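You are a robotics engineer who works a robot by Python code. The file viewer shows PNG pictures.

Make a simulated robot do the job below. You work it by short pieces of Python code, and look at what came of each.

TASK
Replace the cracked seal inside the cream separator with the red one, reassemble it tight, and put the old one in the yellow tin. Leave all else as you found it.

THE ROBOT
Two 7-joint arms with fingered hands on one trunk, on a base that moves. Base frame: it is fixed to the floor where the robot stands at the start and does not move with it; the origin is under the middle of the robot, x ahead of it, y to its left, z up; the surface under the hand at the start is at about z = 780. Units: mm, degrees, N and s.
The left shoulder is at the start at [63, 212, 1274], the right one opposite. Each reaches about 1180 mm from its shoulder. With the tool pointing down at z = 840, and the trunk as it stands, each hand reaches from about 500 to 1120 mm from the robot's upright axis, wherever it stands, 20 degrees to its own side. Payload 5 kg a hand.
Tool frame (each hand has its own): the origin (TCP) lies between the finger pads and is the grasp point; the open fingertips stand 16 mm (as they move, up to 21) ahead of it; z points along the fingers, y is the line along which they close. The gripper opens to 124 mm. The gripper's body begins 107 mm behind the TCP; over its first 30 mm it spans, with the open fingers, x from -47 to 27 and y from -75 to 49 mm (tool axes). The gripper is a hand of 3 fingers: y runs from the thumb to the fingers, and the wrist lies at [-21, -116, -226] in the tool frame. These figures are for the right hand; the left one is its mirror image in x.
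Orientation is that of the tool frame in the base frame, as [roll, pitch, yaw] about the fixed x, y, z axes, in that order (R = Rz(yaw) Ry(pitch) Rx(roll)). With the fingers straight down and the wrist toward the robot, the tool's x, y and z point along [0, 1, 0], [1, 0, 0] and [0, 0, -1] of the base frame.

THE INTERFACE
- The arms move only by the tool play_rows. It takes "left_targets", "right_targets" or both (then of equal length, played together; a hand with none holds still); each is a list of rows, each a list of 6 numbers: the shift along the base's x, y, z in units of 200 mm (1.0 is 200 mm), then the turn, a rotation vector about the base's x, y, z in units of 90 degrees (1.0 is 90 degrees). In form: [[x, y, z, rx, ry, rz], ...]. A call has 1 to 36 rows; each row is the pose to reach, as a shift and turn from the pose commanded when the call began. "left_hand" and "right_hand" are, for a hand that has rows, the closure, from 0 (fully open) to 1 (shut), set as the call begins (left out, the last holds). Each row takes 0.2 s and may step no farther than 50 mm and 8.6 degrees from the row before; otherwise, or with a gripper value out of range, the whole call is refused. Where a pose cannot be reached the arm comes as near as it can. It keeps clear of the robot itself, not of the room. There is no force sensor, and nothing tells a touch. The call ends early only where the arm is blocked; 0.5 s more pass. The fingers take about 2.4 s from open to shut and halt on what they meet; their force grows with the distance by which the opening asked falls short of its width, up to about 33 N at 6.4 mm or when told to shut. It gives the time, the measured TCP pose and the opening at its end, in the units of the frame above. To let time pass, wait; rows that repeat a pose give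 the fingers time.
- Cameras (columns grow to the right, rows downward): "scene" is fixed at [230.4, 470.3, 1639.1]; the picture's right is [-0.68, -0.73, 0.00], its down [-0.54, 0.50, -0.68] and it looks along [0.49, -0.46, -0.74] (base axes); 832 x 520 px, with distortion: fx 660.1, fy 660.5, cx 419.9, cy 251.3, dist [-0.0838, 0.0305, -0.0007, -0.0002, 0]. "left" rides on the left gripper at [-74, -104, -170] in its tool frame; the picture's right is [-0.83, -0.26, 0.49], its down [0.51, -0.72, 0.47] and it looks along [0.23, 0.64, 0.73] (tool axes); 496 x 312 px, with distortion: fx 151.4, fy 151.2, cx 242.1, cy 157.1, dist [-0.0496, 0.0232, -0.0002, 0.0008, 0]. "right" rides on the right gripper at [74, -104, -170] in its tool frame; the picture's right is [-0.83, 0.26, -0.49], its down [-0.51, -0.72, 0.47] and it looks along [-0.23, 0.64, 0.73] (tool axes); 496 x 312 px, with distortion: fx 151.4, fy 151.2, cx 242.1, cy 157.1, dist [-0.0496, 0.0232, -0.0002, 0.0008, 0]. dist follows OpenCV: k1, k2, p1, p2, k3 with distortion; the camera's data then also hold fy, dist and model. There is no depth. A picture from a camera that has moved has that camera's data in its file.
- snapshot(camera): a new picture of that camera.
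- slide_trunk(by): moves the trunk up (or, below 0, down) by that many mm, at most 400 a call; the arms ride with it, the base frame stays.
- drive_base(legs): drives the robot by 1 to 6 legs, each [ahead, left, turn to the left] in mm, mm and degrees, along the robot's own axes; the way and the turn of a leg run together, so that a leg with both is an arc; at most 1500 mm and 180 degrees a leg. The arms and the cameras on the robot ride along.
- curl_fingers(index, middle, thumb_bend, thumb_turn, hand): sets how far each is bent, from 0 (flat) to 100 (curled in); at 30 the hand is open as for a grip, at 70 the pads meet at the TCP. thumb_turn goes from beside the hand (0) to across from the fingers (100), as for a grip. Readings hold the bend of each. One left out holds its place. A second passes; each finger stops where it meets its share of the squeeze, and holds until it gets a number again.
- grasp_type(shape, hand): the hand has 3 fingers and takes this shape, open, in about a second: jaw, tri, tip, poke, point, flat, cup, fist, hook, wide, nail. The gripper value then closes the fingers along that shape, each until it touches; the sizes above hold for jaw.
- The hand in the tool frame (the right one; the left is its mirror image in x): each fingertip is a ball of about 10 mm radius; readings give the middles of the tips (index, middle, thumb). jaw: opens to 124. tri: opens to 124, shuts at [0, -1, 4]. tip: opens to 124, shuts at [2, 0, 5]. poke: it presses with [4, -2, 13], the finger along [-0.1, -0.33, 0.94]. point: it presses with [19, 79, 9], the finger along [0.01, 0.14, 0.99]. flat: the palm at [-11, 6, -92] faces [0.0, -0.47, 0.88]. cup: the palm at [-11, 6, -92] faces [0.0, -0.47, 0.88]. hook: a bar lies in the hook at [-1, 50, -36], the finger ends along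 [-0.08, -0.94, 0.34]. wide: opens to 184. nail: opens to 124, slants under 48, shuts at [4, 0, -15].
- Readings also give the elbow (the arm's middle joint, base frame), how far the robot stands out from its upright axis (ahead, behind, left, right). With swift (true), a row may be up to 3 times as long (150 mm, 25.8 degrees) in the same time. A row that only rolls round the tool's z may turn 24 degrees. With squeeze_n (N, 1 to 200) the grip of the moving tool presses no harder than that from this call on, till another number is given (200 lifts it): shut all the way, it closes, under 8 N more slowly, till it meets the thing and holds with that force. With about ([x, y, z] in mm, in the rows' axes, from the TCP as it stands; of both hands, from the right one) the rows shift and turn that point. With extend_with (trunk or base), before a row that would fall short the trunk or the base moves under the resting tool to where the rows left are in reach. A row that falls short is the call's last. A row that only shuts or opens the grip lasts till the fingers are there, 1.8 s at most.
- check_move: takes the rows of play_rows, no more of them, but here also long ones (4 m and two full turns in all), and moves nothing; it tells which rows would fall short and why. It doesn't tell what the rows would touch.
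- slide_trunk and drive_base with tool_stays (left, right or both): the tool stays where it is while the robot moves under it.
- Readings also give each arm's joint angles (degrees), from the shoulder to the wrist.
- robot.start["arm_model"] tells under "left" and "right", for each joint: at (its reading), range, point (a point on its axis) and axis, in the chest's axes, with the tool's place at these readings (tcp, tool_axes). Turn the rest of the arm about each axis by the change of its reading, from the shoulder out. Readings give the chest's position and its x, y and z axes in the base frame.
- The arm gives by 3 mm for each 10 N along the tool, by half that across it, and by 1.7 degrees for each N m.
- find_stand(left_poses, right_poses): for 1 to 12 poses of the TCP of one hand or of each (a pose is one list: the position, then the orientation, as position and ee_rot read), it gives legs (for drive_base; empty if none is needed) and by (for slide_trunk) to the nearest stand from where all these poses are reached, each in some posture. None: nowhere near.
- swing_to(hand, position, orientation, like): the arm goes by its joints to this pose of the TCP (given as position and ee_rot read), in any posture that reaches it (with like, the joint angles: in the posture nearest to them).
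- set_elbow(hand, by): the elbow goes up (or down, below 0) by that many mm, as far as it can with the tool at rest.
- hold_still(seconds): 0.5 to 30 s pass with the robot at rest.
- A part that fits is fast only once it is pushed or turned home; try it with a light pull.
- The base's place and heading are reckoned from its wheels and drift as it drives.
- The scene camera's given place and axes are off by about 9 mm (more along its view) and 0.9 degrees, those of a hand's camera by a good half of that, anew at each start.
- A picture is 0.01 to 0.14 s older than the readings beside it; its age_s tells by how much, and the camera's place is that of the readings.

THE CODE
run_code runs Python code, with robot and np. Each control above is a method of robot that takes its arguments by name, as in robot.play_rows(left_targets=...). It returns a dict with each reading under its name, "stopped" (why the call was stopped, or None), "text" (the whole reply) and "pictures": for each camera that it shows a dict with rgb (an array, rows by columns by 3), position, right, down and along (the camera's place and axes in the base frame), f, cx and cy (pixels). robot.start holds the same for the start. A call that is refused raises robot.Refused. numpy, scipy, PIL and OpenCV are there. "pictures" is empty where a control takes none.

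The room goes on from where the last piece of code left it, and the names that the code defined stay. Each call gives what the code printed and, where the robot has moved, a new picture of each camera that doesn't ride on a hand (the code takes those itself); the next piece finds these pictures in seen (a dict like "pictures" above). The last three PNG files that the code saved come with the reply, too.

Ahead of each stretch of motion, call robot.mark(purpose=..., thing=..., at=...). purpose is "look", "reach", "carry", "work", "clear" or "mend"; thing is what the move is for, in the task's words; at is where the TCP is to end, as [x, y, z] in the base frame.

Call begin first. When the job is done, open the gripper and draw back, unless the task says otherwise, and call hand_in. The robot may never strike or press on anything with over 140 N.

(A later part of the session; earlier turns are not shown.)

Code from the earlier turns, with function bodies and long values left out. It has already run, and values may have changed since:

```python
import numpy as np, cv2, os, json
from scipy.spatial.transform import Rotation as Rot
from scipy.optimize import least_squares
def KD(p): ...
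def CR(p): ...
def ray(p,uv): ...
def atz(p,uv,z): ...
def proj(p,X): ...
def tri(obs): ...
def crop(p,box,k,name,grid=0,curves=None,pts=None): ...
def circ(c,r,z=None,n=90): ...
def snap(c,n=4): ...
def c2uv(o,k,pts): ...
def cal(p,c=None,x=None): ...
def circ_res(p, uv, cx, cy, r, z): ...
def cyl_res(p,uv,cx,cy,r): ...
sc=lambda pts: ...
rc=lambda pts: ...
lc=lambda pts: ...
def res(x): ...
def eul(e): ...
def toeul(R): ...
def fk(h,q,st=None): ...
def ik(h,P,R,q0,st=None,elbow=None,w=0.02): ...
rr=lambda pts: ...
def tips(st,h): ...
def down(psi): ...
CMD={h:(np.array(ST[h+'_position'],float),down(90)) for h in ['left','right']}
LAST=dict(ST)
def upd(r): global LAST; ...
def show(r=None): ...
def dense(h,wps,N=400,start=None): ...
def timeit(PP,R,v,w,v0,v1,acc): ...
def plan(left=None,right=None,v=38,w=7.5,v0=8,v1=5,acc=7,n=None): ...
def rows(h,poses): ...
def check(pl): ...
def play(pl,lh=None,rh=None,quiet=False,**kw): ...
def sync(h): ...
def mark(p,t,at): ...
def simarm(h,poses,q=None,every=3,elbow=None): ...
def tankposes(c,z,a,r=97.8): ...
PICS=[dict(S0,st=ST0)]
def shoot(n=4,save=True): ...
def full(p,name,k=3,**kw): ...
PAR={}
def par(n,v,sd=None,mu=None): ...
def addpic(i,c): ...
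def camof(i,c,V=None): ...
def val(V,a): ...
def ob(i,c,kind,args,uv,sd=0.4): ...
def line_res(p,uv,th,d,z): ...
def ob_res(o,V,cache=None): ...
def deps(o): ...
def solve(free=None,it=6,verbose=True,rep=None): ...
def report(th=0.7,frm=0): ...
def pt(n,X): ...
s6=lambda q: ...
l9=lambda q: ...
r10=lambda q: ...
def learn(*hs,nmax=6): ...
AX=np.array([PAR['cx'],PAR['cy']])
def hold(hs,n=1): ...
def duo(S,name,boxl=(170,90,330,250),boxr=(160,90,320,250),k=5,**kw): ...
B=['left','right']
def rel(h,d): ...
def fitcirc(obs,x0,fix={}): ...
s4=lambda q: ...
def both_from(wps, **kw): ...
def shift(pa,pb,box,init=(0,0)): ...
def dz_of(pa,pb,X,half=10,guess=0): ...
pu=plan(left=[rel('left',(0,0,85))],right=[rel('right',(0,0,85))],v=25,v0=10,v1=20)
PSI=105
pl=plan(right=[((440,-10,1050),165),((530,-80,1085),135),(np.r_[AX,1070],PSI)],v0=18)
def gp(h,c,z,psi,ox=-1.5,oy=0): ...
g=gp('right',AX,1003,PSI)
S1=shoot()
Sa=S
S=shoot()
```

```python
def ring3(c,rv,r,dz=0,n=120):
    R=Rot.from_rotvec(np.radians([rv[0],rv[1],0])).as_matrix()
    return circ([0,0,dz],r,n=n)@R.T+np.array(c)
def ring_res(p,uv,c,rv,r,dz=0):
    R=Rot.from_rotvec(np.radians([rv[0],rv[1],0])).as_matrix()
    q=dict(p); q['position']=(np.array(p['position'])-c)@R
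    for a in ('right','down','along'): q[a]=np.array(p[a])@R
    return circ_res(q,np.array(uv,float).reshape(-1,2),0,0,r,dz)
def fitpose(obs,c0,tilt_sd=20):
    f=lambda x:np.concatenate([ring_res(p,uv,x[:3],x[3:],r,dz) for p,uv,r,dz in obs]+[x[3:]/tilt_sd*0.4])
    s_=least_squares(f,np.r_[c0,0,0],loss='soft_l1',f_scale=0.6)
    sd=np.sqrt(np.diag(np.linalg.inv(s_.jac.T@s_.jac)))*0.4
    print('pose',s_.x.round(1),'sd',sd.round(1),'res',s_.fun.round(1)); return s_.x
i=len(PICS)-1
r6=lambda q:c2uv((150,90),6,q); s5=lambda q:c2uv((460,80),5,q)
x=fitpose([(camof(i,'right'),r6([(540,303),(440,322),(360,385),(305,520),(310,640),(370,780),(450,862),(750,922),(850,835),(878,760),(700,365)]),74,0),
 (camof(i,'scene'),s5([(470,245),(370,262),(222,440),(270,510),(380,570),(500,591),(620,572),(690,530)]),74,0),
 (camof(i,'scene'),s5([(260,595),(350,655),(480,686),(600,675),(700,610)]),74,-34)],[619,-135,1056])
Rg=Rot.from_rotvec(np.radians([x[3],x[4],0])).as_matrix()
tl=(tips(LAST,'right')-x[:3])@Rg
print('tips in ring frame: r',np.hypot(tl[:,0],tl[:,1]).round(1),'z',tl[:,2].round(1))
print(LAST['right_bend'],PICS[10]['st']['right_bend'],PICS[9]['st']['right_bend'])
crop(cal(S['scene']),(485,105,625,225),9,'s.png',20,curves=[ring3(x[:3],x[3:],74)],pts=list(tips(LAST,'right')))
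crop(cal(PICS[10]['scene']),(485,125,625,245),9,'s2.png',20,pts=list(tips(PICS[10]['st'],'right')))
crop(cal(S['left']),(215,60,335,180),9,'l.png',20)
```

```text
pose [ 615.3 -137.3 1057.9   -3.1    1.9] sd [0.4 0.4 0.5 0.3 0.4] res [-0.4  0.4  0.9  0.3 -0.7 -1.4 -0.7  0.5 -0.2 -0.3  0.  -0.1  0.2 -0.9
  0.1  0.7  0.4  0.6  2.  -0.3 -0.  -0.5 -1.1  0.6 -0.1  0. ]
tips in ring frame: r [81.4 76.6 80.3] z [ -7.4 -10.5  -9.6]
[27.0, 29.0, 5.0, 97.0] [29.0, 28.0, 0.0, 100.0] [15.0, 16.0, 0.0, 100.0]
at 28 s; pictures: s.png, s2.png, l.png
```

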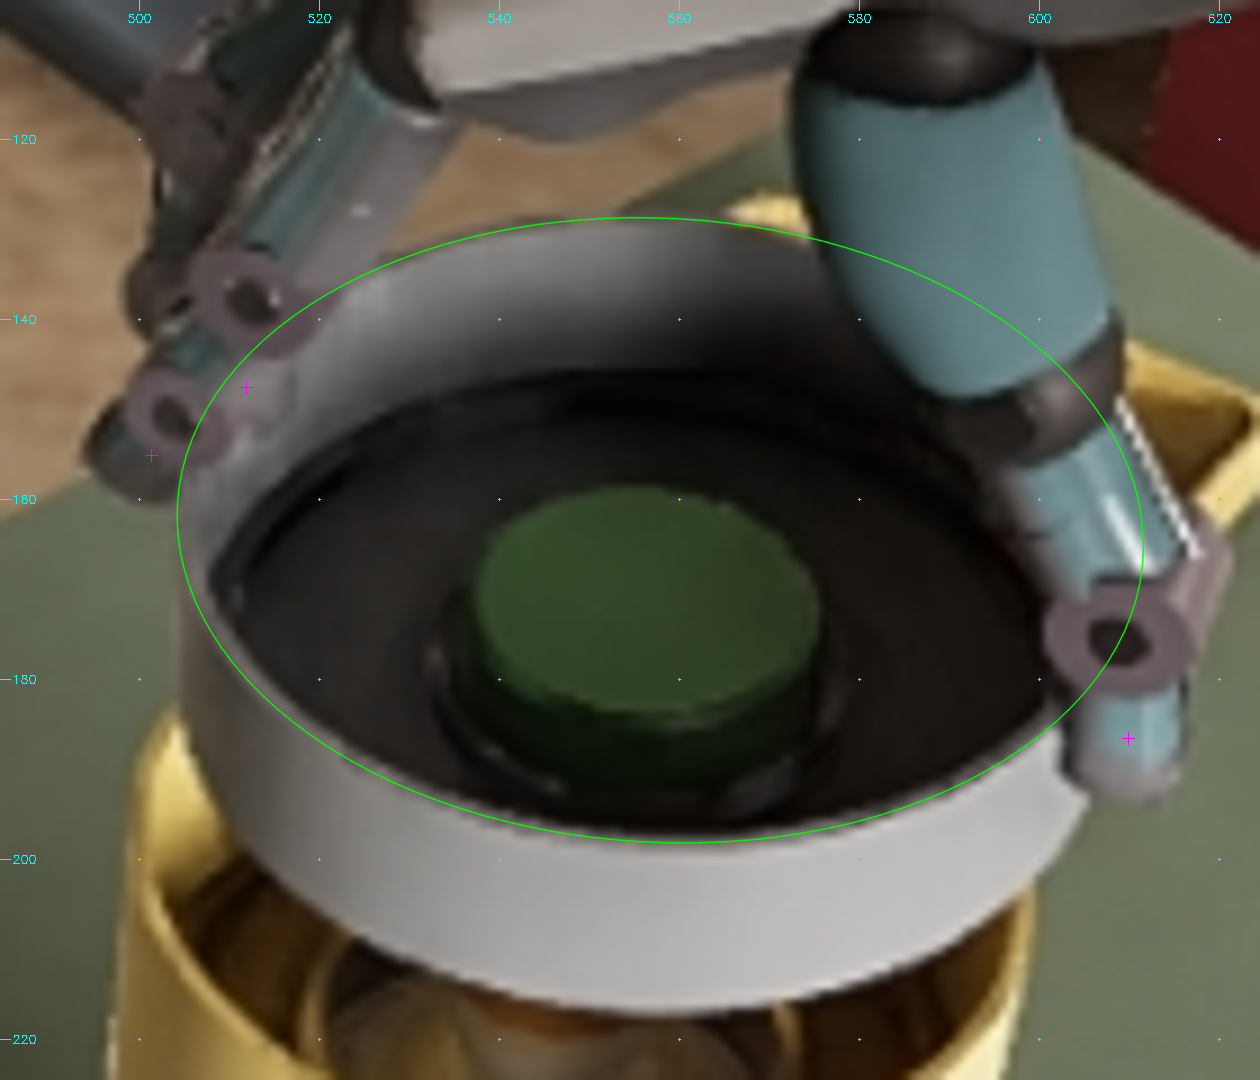

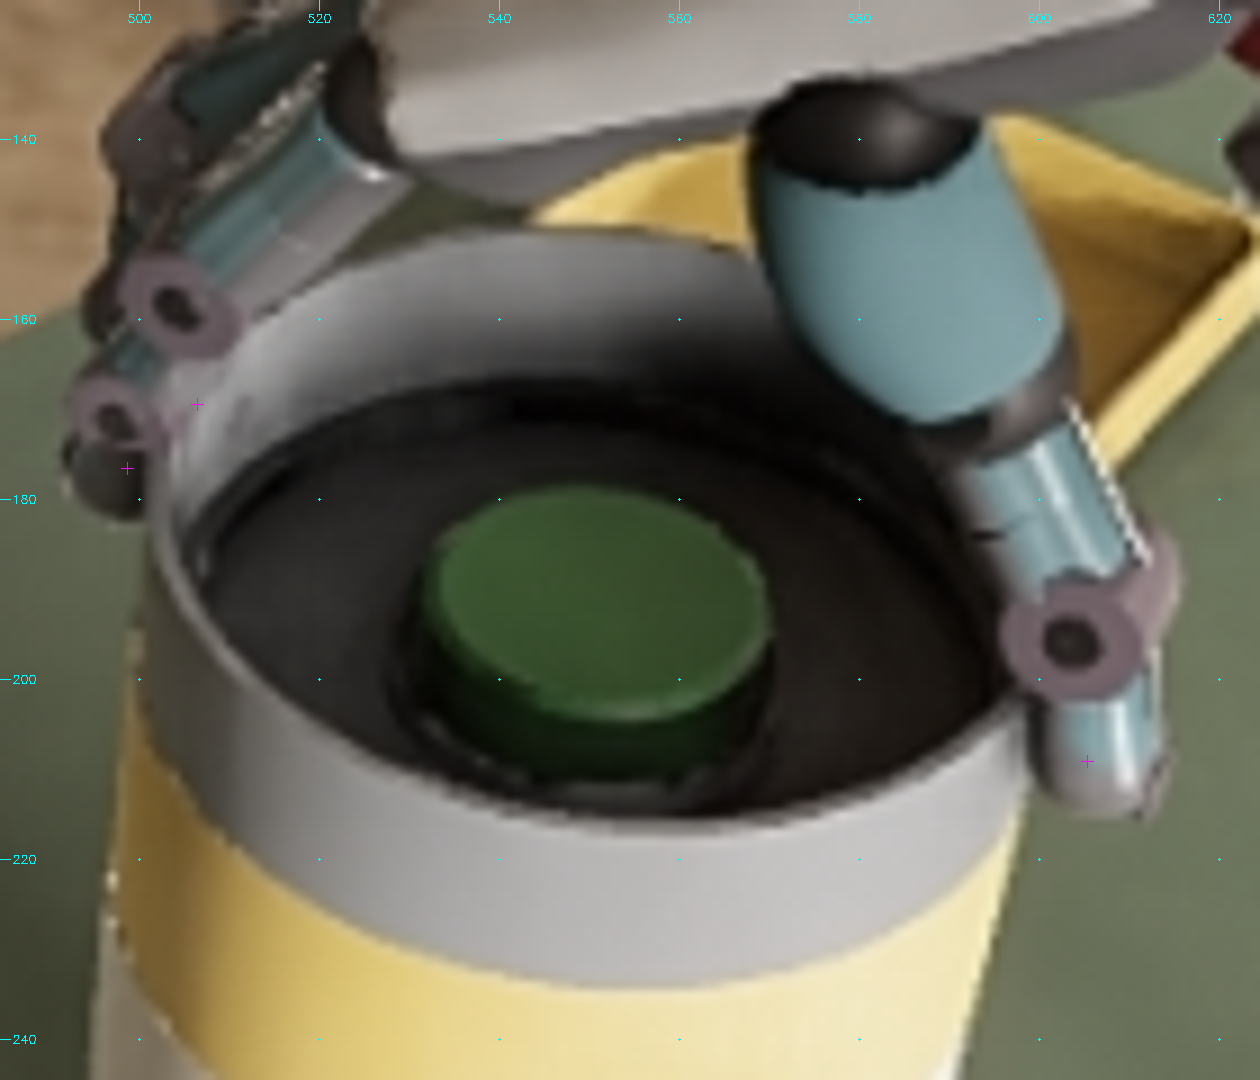

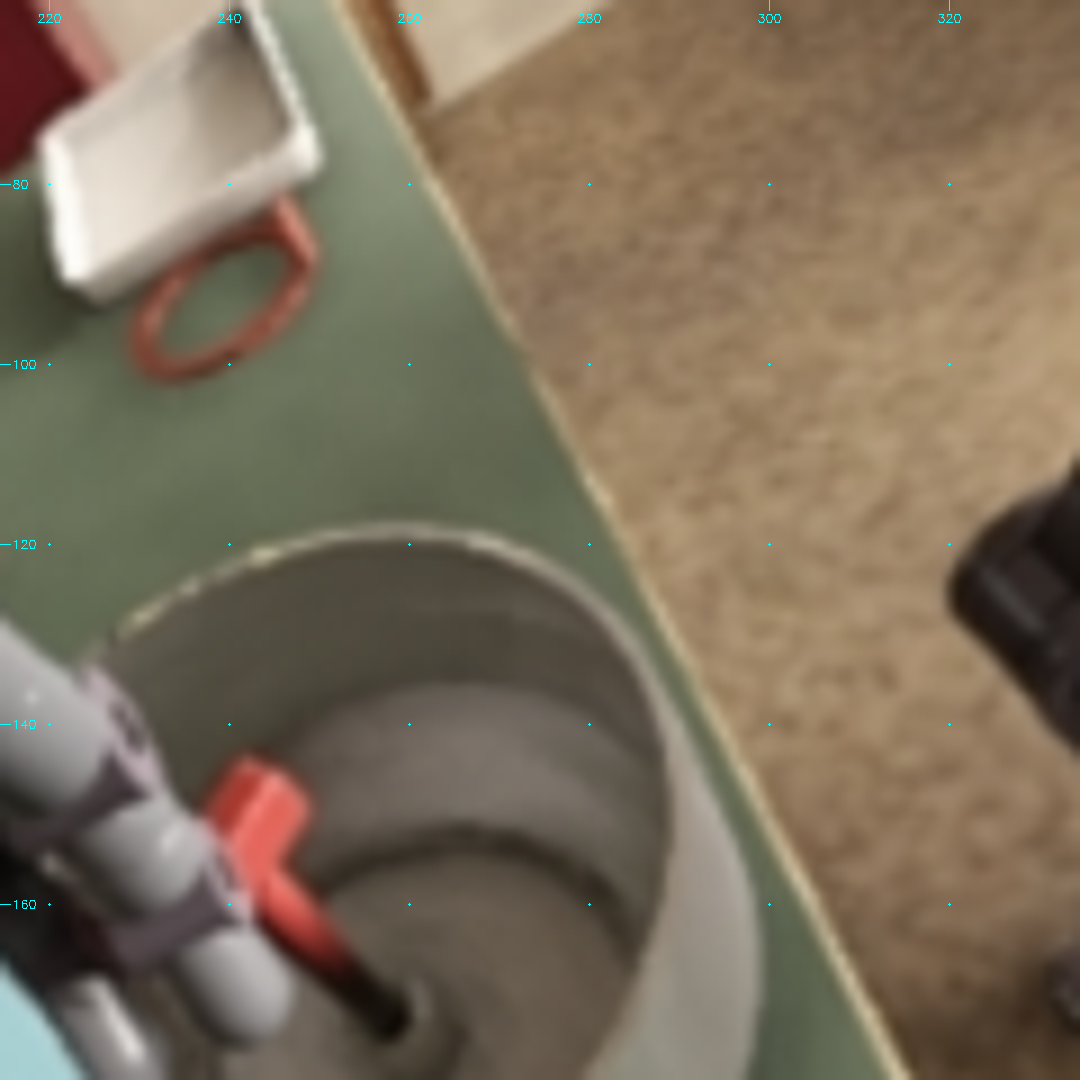

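```python
HELD={}
def setheld(h,x):
    Ro=Rot.from_rotvec(np.radians([x[3],x[4],0])).as_matrix(); P,R=CMD[h]
    HELD[h]=(R.T@(np.array(x[:3])-P),R.T@Ro)
def objpose(h,c,yaw=0):
    t,Rr=HELD[h]; R=Rot.from_euler('z',yaw,degrees=True).as_matrix()@Rr.T
    return (np.array(c,float)-R@t,R)
def objnow(h):
    t,Rr=HELD[h]; P,R=CMD[h]; return P+R@t
setheld('right',x); GREY_INHAND0=x.copy()
print('tin',atz(camof(8,'scene'),[[569,127],[626.5,152]],805).round(0))
GSPOT=np.array([555.,-470.])
o=lambda c,z,yaw=0:objpose('right',np.r_[c,z],yaw)
pl=plan(right=[o((600,-240),1060),o((570,-400),990),o(GSPOT,890),o(GSPOT,826)],v=28,v0=3,v1=4,acc=4)
if check(pl):
    mark('carry','grey float chamber of the cream separator',o(GSPOT,819)[0])
    play(pl)
    Sa=S;S=shoot()
    print('in hand',shift(Sa['right'],S['right'],(225,165,256,215)),shift(Sa['right'],S['right'],(222,145,250,165)))
    crop(cal(S['right']),(150,90,330,270),6,'r.png',20,curves=[circ(GSPOT,74,826)])
    crop(cal(S['scene']),(460,130,640,340),6,'s.png',10)
```

```text
tin [[ 839. -509.  805.]
 [ 705. -526.  805.]]
23 rows: every row is in reach
t 32.5 stopped None trunk [-465.0, 98.0]
  left [421.2, 210.4, 942.7] [-179.9, 0.0, -0.2] cmd [419.8 209.2 940.1] open 49.7 jaw elbow [140.1, 618.2, 1032.2] 
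     q [33.8, 59.2, -13.7, 136.4, 90.3, -81.4, -39.1] tips [[-8.5, 33.5, 5.3], [15.7, 33.7, 5.2], [-0.5, -36.2, 3.5]]
  right [558.3, -464.4, 815.8] [177.5, -2.4, 104.8] cmd [ 558.3 -466.1  816.1] open 134.7 wide elbow [97.9, -690.6, 1257.2] 
     q [-38.0, 90.6, 29.6, 116.1, 53.9, -23.5, 32.8] tips [[8.6, 76.3, 1.2], [-15.2, 72.7, 4.3], [1.0, -82.7, -4.0]]
pics # 12
in hand (array([ 0.44184892, -0.27605239]), np.float32(0.9327335)) (array([-2.60089285,  0.07303994]), np.float32(0.954802))
at 33 s; pictures: scene, r.png, s.png
```

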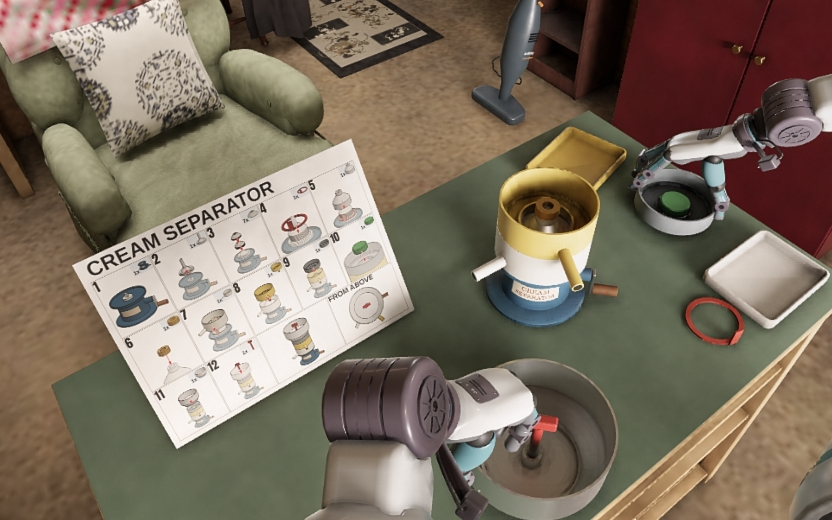

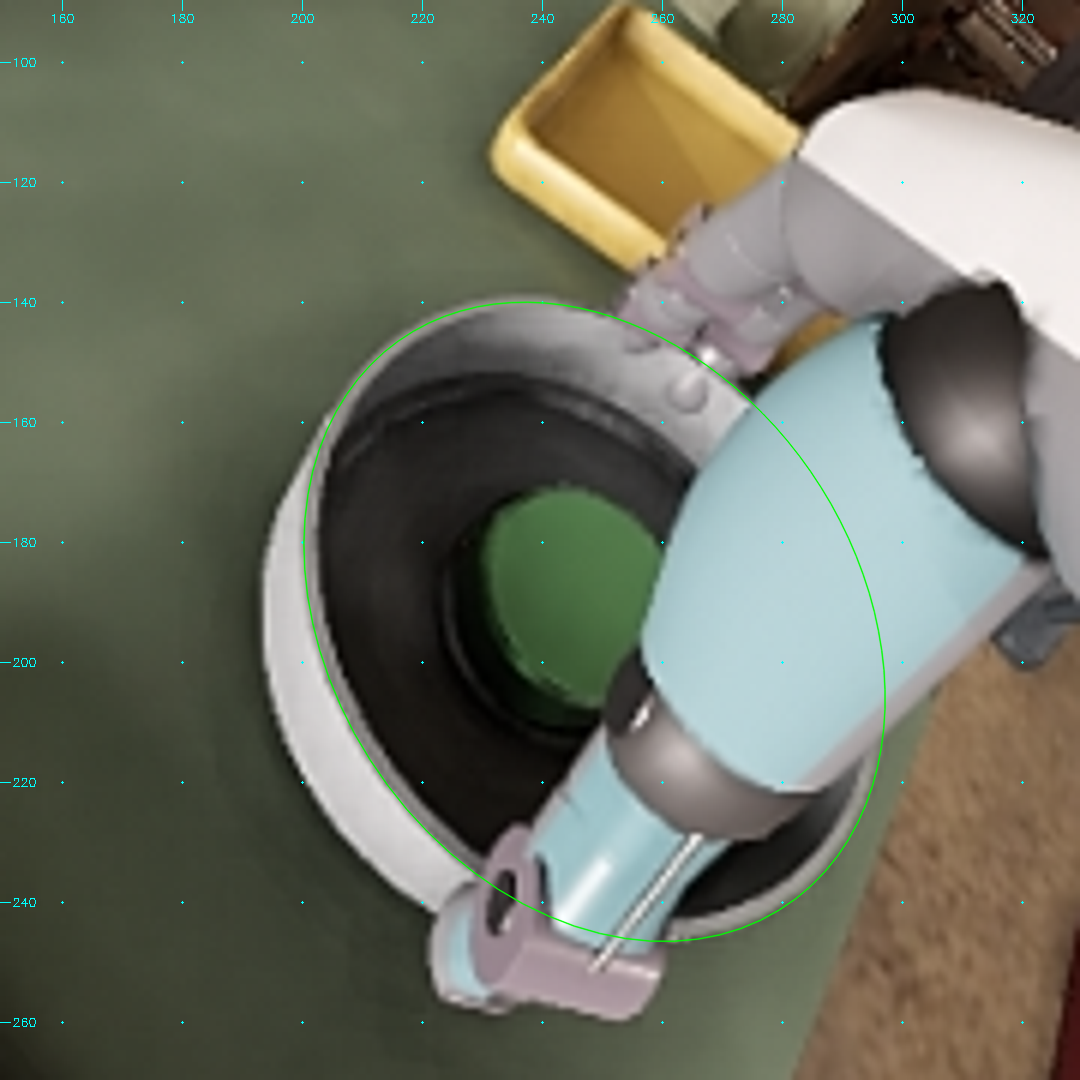

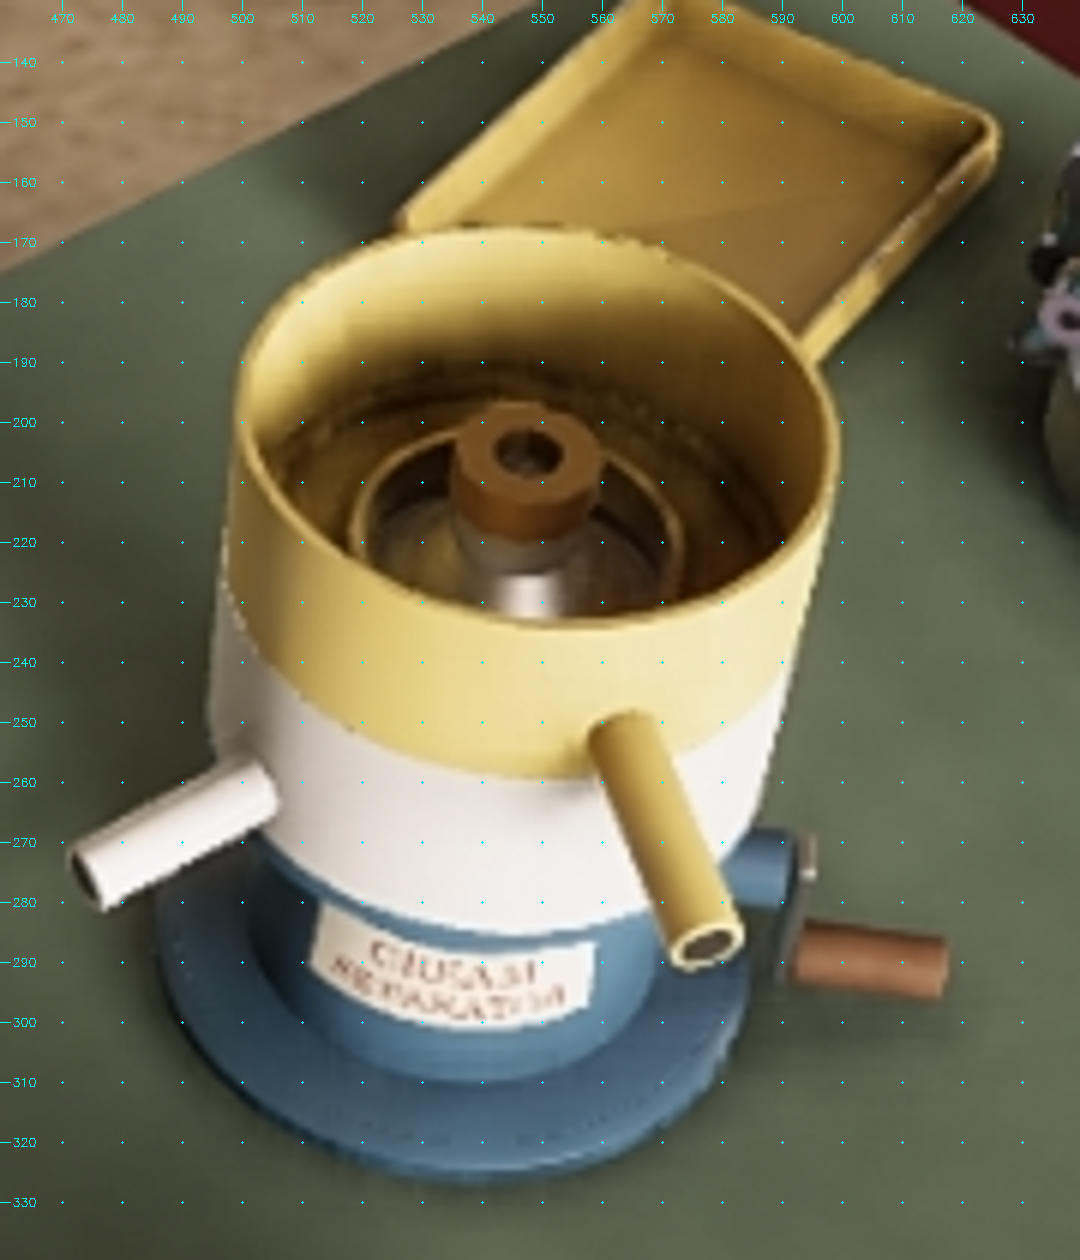

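```python
play(plan(right=[rel('right',(0,0,-9))],v=3,v0=3,v1=2,acc=2))
Sa=S;S=shoot()
print('float',dz_of(Sa['scene'],S['scene'],np.r_[GSPOT,806],14,-6))
print('front',dz_of(Sa['scene'],S['scene'],np.r_[GSPOT+74*np.array([-.57,.82]),810],14,-6))
print('in hand',shift(Sa['right'],S['right'],(225,165,256,215)),shift(Sa['right'],S['right'],(186,170,215,215)))
crop(cal(S['scene']),(610,140,750,260),8,'s.png',10,curves=[circ(GSPOT,74,819.7)])
```

```text
t 33.5 stopped None trunk [-465.0, 98.0]
  left [420.5, 211.0, 942.8] [-179.9, 0.0, -0.2] cmd [419.8 209.2 940.1] open 49.7 jaw elbow [140.1, 618.2, 1032.2] 
     q [33.7, 59.2, -13.7, 136.3, 90.3, -81.4, -39.1] tips [[-8.5, 33.5, 5.3], [15.7, 33.7, 5.2], [-0.5, -36.2, 3.5]]
  right [558.5, -465.1, 811.3] [178.1, -2.3, 104.9] cmd [ 558.3 -466.1  807.1] open 134.7 wide elbow [104.9, -688.2, 1262.9] 
     q [-38.5, 91.8, 29.0, 115.4, 53.5, -22.8, 33.9] tips [[8.6, 76.3, 1.2], [-15.2, 72.7, 4.3], [1.0, -82.7, -4.0]]
pics # 13
float (-3.7, array([-0.67,  1.4 ]), np.float32(0.993))
front (-3.7, array([-1.11,  1.23]), np.float32(0.997))
in hand (array([ 0.0214018 , -0.01924587]), np.float32(0.9974255)) (array([ 0.06985039, -0.12213855]), np.float32(0.998984))
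at 33 s; pictures: scene, s.png
```

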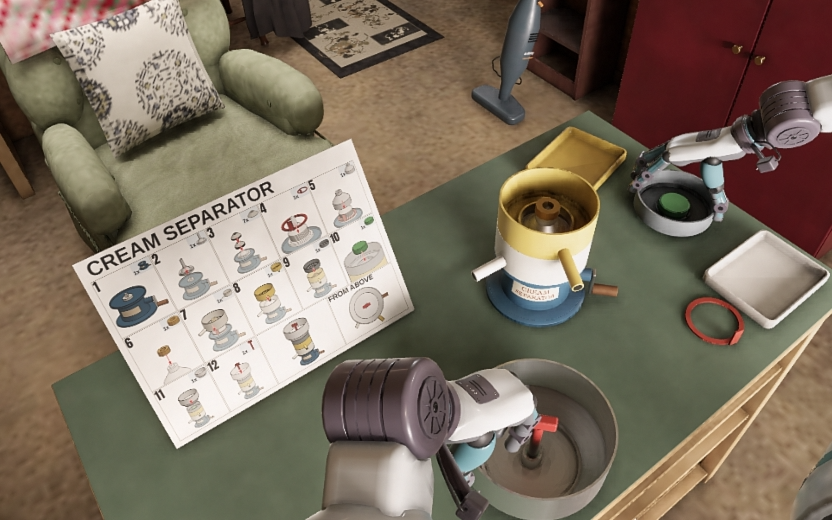

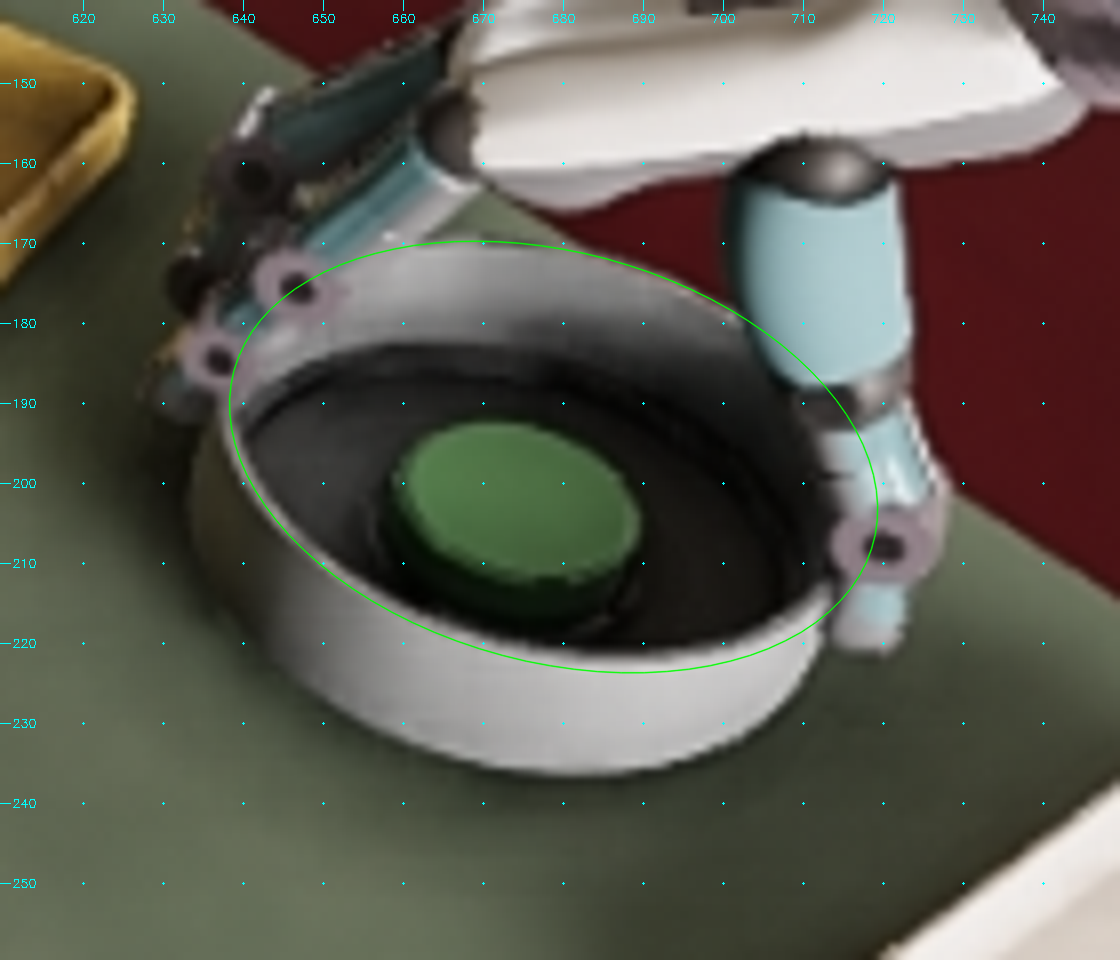

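```python
GREY_REST=(CMD['right'][0]+[0,0,5],CMD['right'][1].copy())
PAR['z_gt']=1020.0
mark('clear','grey float chamber of the cream separator',CMD['right'][0]+[0,0,50])
play({'right':[rel('right',(0,0,3)),rel('right',(0,0,5)),rel('right',(0,0,6))]},rh=0,quiet=True)
PSI=135; ZY=986.3
g=gp('right',AX,ZY-15,PSI)
P0=CMD['right'][0]
pl=plan(right=[(P0+[0,0,55],None),((580,-360,985),115),((612,-180,1045),PSI),(g[0]+[0,0,45],PSI),g],v0=12)
YSPOT=np.array([425.,-115.])
ext={'right':pl['right']+[(g[0]+[0,0,60],g[1]),(np.r_[YSPOT,1020],g[1]),(np.r_[YSPOT,815],g[1])]}
if check(ext):
    mark('reach','yellow cream spout of the cream separator',g[0])
    play(pl); learn('right')
    S=shoot()
    crop(cal(S['right']),(150,90,330,270),6,'r.png',20,curves=[circ(AX,74,ZY)])
    crop(cal(S['scene']),(610,140,750,260),8,'s.png',10,curves=[circ(GSPOT,74,822)])
```

```text
20 rows: right hand would fall short: row 19, 20 (row 19: joint 4 at its end (1 is at the shoulder); short by 61.0 mm and 0.0 degrees; another posture of the arm reaches the last pose; with extend_with the robot looks for a place from which the rows are in reach)
at 34 s; pictures: scene
```

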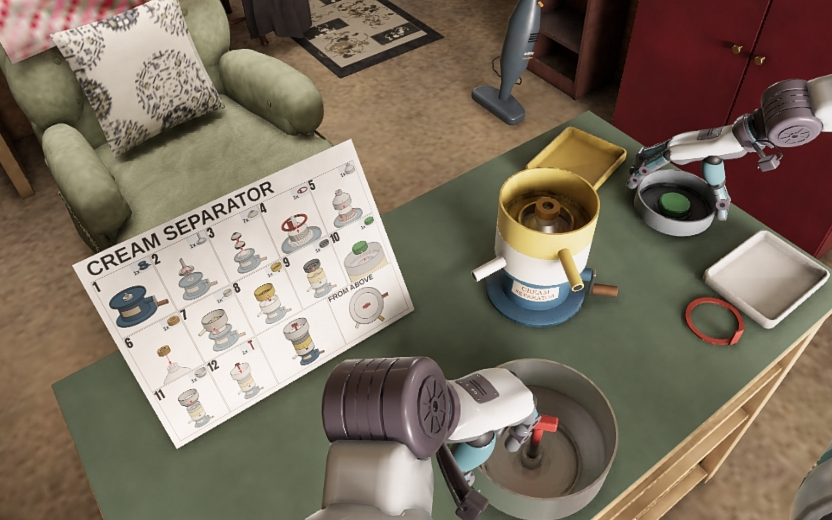

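```python
PSI=150
g=gp('right',AX,ZY-15,PSI)
pl=plan(right=[(P0+[0,0,55],None),((580,-360,985),120),((612,-180,1045),PSI),(g[0]+[0,0,45],PSI),g],v0=8)
YSPOT=np.array([432.,-112.])
ext={'right':pl['right']+[(g[0]+[0,0,60],g[1]),(np.r_[YSPOT+[70,0],1030],down(165)),(np.r_[YSPOT,980],down(172)),(np.r_[YSPOT,815],down(172))]}
if check(ext):
    mark('reach','yellow cream spout of the cream separator',g[0])
    play(pl); learn('right')
    S=shoot()
    crop(cal(S['right']),(150,90,330,270),6,'r.png',20,curves=[circ(AX,74,ZY)])
    crop(cal(S['scene']),(610,140,750,260),8,'s.png',10,curves=[circ(GSPOT,74,822)])
```

```text
22 rows: every row is in reach
t 39.0 stopped None trunk [-465.0, 98.0]
  left [420.1, 210.0, 941.2] [-179.9, 0.1, -0.2] cmd [419.8 209.2 940.1] open 49.7 jaw elbow [140.1, 618.2, 1032.2] 
     q [33.7, 59.2, -13.7, 136.3, 90.2, -81.4, -39.2] tips [[-8.5, 33.5, 5.3], [15.7, 33.7, 5.2], [-0.5, -36.2, 3.5]]
  right [617.4, -134.6, 970.6] [-179.9, -0.2, 150.1] cmd [ 617.5 -134.5  971.3] open 183.1 wide elbow [351.7, -576.9, 1378.0] 
     q [-41.7, 126.4, 49.5, 120.3, 91.5, -28.4, 1.7] tips [[8.3, 100.4, -18.8], [-16.1, 102.2, -17.9], [0.0, -102.8, -20.5]]
pics # 14
at 39 s; pictures: scene, r.png, s.png
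```

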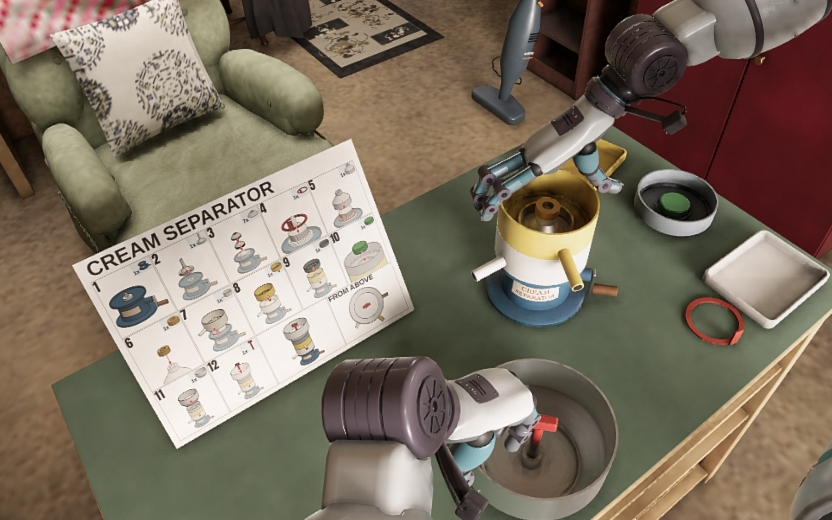

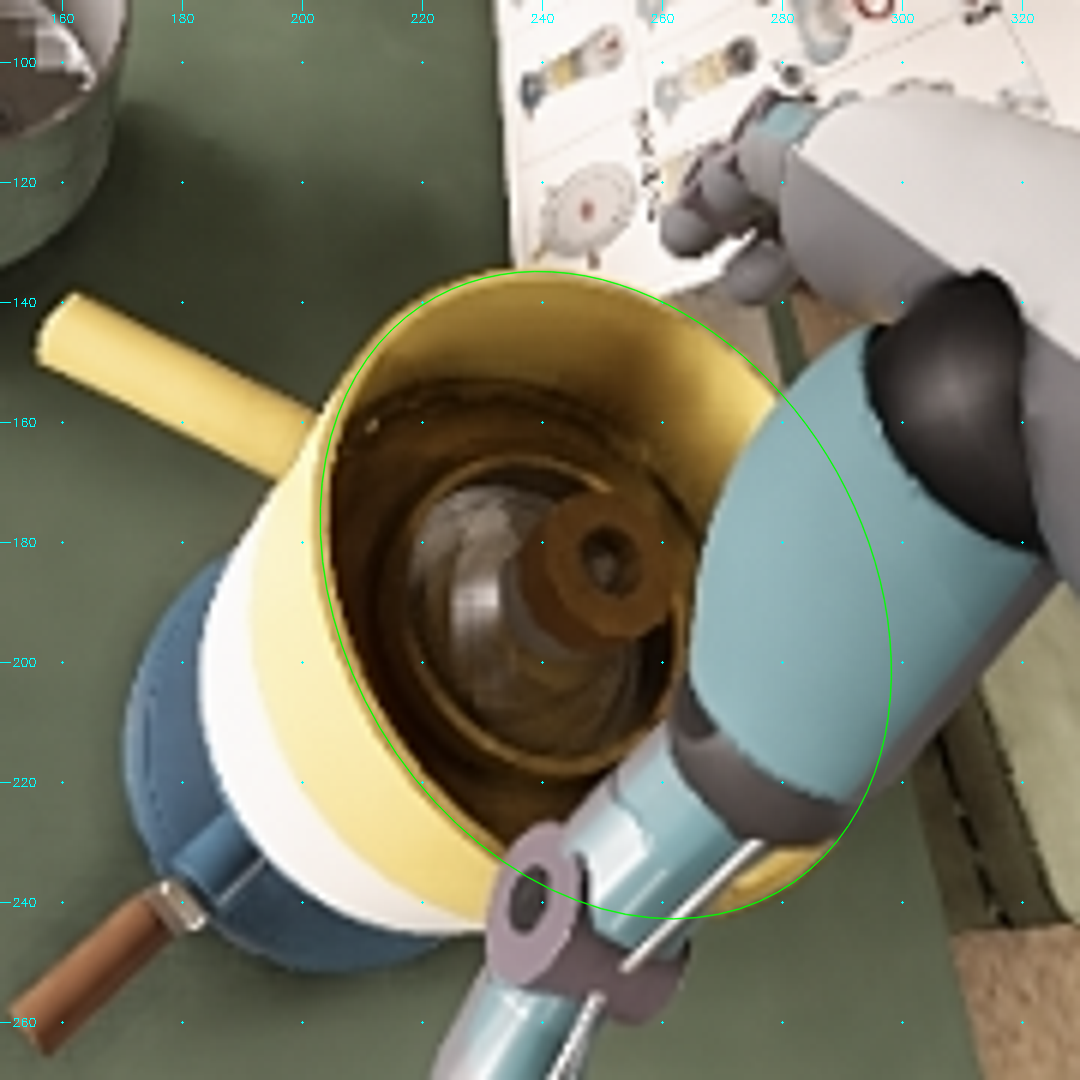

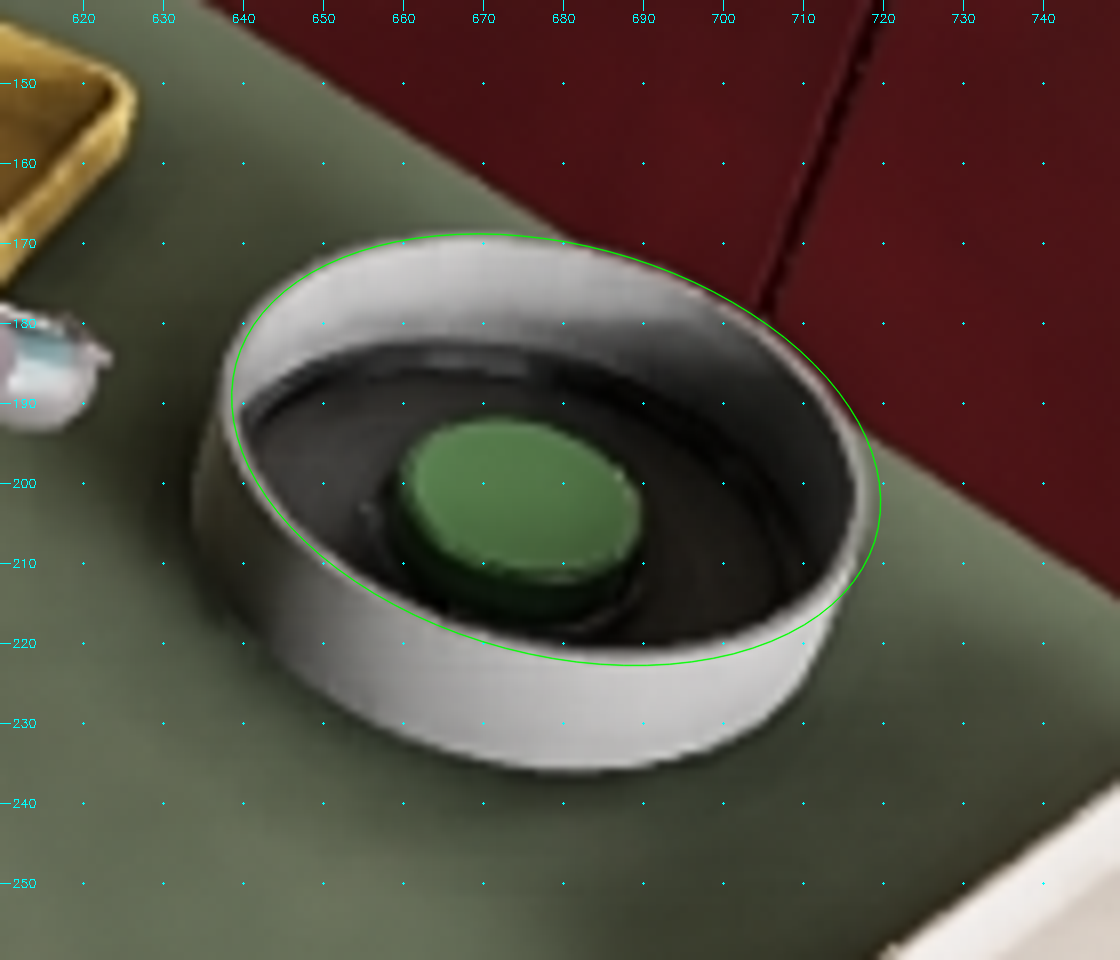

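```python
play(hold(['right']),rh=1,squeeze_n=10)
Sa=S; S=shoot(); YEL_GRIP=(CMD['right'][0].copy(),CMD['right'][1].copy()); YEL_PIC=len(PICS)-1
print('moved in scene',shift(Sa['scene'],S['scene'],(555,245,590,295)))
if 125<LAST['right_opening']<152:
    mark('carry','yellow cream spout of the cream separator',CMD['right'][0]+[0,0,68])
    play(plan(right=[rel('right',(0,0,68))],v=16,v0=3,acc=4))
    Sa=S;S=shoot()
crop(cal(S['right']),(140,90,330,270),6,'r.png',20,curves=[circ(AX,74,ZY+68)])
crop(cal(S['scene']),(460,90,640,310),6,'s.png',20,curves=[circ(AX,74,ZY+68)])
```

```text
t 41.5 stopped None trunk [-465.0, 98.0]
  left [419.7, 210.0, 941.4] [-179.9, 0.0, -0.2] cmd [419.8 209.2 940.1] open 49.7 jaw elbow [140.1, 618.2, 1032.2] 
     q [33.7, 59.2, -13.7, 136.3, 90.2, -81.4, -39.2] tips [[-8.5, 33.5, 5.3], [15.7, 33.7, 5.2], [-0.5, -36.2, 3.5]]
  right [615.9, -135.4, 972.7] [179.8, -0.2, 150.1] cmd [ 617.4 -134.5  971.2] open 144.3 wide elbow [350.5, -581.2, 1378.9] 
     q [-41.7, 126.3, 49.6, 120.3, 91.7, -28.4, 1.4] tips [[8.6, 81.4, -2.0], [-16.2, 80.3, 0.0], [-0.3, -83.9, -4.0]]
pics # 15
moved in scene (array([0.05201818, 0.00611084]), np.float32(0.9994647))
t 43.4 stopped None trunk [-465.0, 98.0]
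  left [419.7, 209.9, 941.3] [-179.9, 0.0, -0.2] cmd [419.8 209.2 940.1] open 49.7 jaw elbow [140.1, 618.2, 1032.2] 
     q [33.7, 59.2, -13.7, 136.3, 90.2, -81.4, -39.2] tips [[-8.5, 33.5, 5.3], [15.7, 33.7, 5.2], [-0.5, -36.2, 3.5]]
  right [616.0, -135.0, 1040.5] [-179.9, -0.1, 150.2] cmd [ 617.4 -134.5 1039.2] open 143.4 wide elbow [334.3, -585.6, 1402.3] 
     q [-35.9, 125.0, 52.1, 121.1, 99.7, -34.0, -1.8] tips [[9.3, 81.6, -2.4], [-16.2, 80.3, 0.0], [1.4, -83.7, -4.7]]
pics # 16
at 43 s; pictures: scene, r.png, s.png
```

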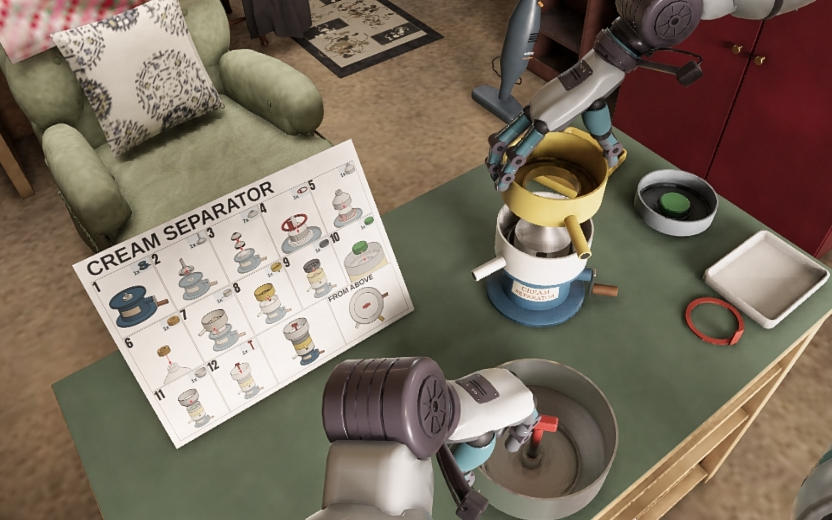

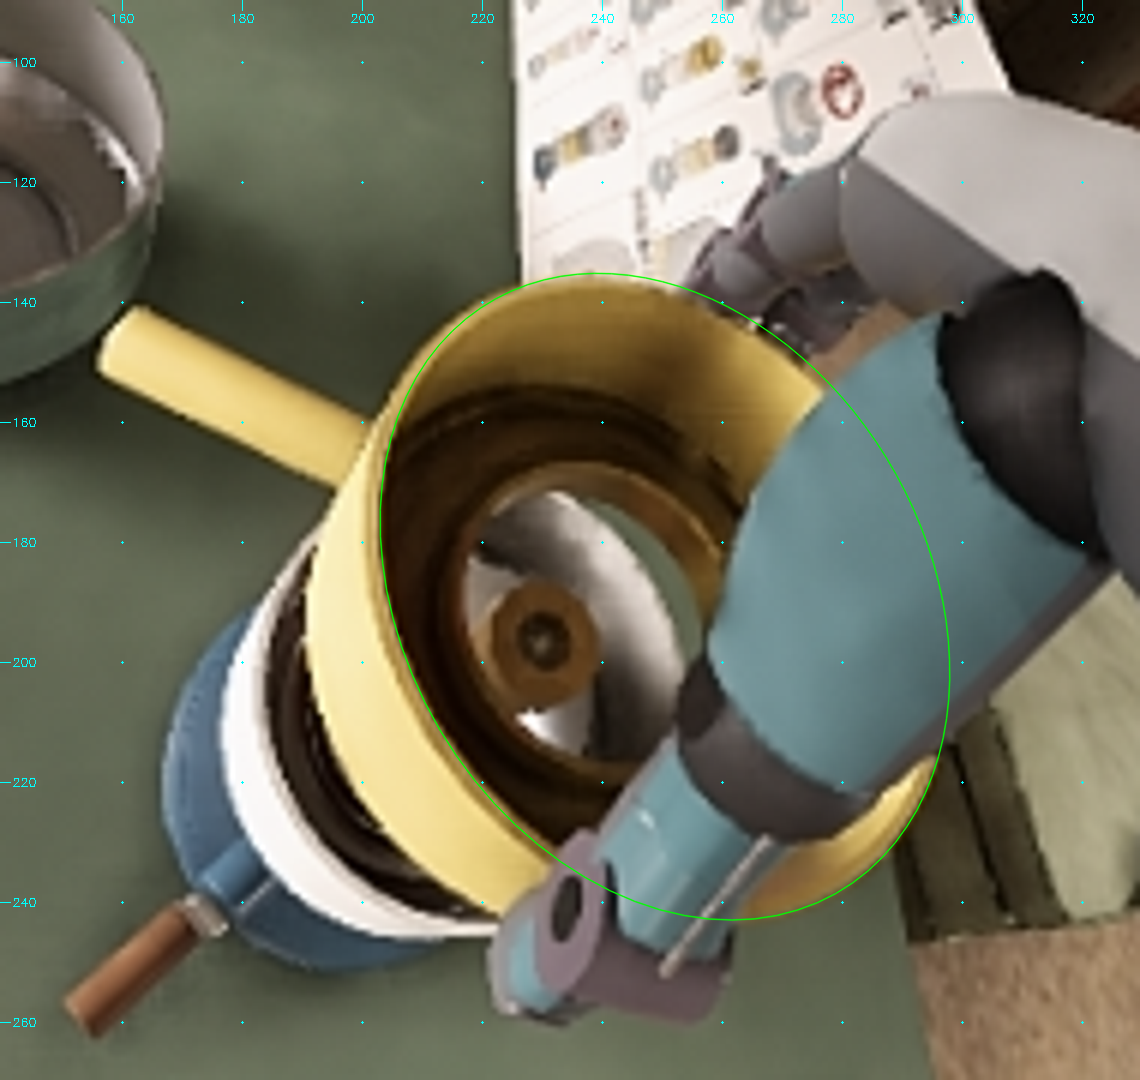

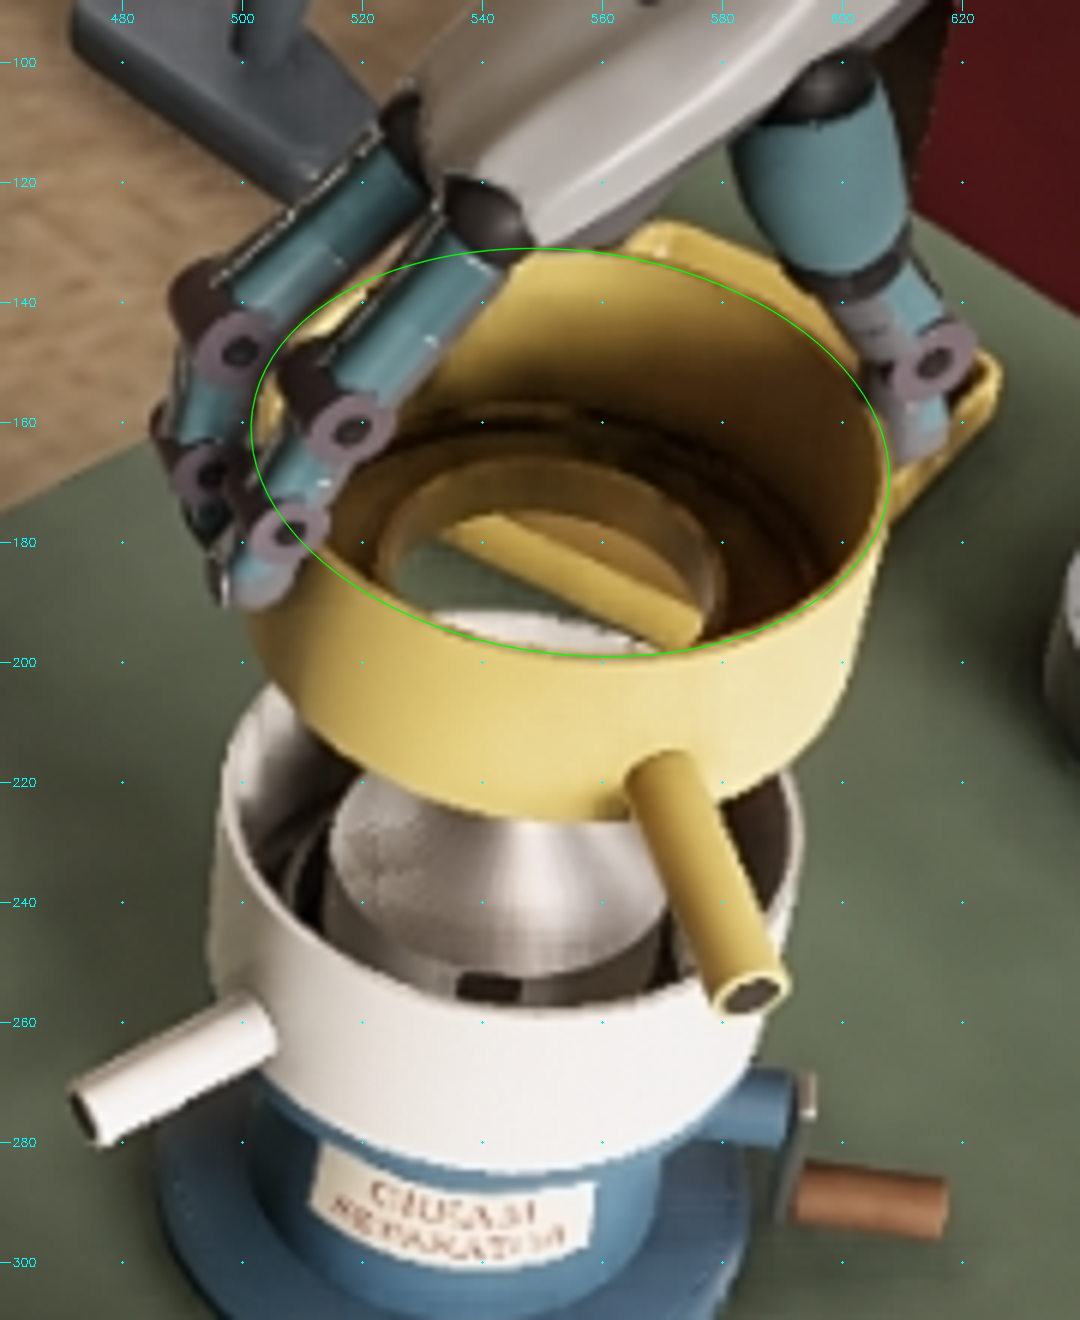

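```python
print('nut top',tri([(camof(12,'scene'),c2uv((460,130),6,(528,453))),(camof(14,'right'),r6((605,563))),(camof(16,'right'),c2uv((140,90),6,(544,642)))]))
setheld('right',np.r_[AX,ZY+68-1,0,0])
o=lambda c,z,yaw=0:objpose('right',np.r_[c,z],yaw)
YYAW=22
pl=plan(right=[o((520,-118),1052,12),o(YSPOT+[8,0],1000,YYAW),o(YSPOT,920,YYAW),o(YSPOT,842,YYAW)],v=28,v0=3,v1=4,acc=4)
for P,R in pl['right']:
    c=P+R@HELD['right'][0]; print(c.round(0),round(np.linalg.norm(c[:2]-AX)),end='; ')
if check(pl):
    mark('carry','yellow cream spout of the cream separator',o(YSPOT,837,YYAW)[0])
    play(pl,quiet=True)
    Sa=shoot()
    play(plan(right=[rel('right',(0,0,-7))],v=3,v0=3,v1=2,acc=2))
    S=shoot()
    print('front',dz_of(Sa['scene'],S['scene'],np.r_[YSPOT+130*np.array([np.cos(3),np.sin(3)]),797],12,-4))
    crop(cal(S['right']),(140,90,330,270),6,'r.png',20,curves=[circ(YSPOT,74,838)])
    crop(cal(S['scene']),(460,170,740,400),5,'s.png',20,curves=[circ(YSPOT,74,838)])
```

```text
nut top (array([ 617.29370225, -134.6924469 ,  973.28750811]), [array([0.5, 0.8]), array([ 0.8, -0.1]), array([ 0.2, -0. ])])
[ 614. -134. 1053.] 5; [ 606. -133. 1053.] 13; [ 594. -130. 1053.] 25; [ 579. -127. 1053.] 41; [ 560. -124. 1053.] 60; [ 537. -120. 1052.] 83; [ 511. -117. 1051.] 109; [ 486. -115. 1042.] 134; [ 463. -113. 1028.] 157; [ 444. -112. 1010.] 176; [ 437. -112.  984.] 183; [ 434. -112.  957.] 186; [ 432. -112.  931.] 188; [ 432. -112.  907.] 188; [ 432. -112.  887.] 188; [ 432. -112.  870.] 188; [ 432. -112.  857.] 188; [ 432. -112.  848.] 188; [ 432. -112.  842.] 188; 19 rows: every row is in reach
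pics # 17
t 48.7 stopped None trunk [-465.0, 98.0]
  left [419.9, 210.1, 942.1] [-179.9, 0.1, -0.2] cmd [419.8 209.2 940.1] open 49.7 jaw elbow [139.2, 618.9, 1031.1] 
     q [33.5, 59.1, -13.8, 136.2, 90.1, -81.4, -39.3] tips [[-8.5, 33.5, 5.3], [15.7, 33.7, 5.2], [-0.5, -36.2, 3.5]]
  right [430.5, -110.3, 824.3] [179.7, -0.2, 171.9] cmd [ 430.5 -111.8  820.9] open 142.9 wide elbow [368.6, -581.6, 1309.3] 
     q [-54.1, 126.9, 39.3, 132.7, 61.0, -18.4, 5.5] tips [[8.0, 81.5, -1.1], [-15.2, 79.1, 0.5], [0.3, -84.2, -3.7]]
pics # 18
front (0.5, array([ 0.27, -0.09]), np.float32(0.997))
at 49 s; pictures: scene, r.png, s.png
```

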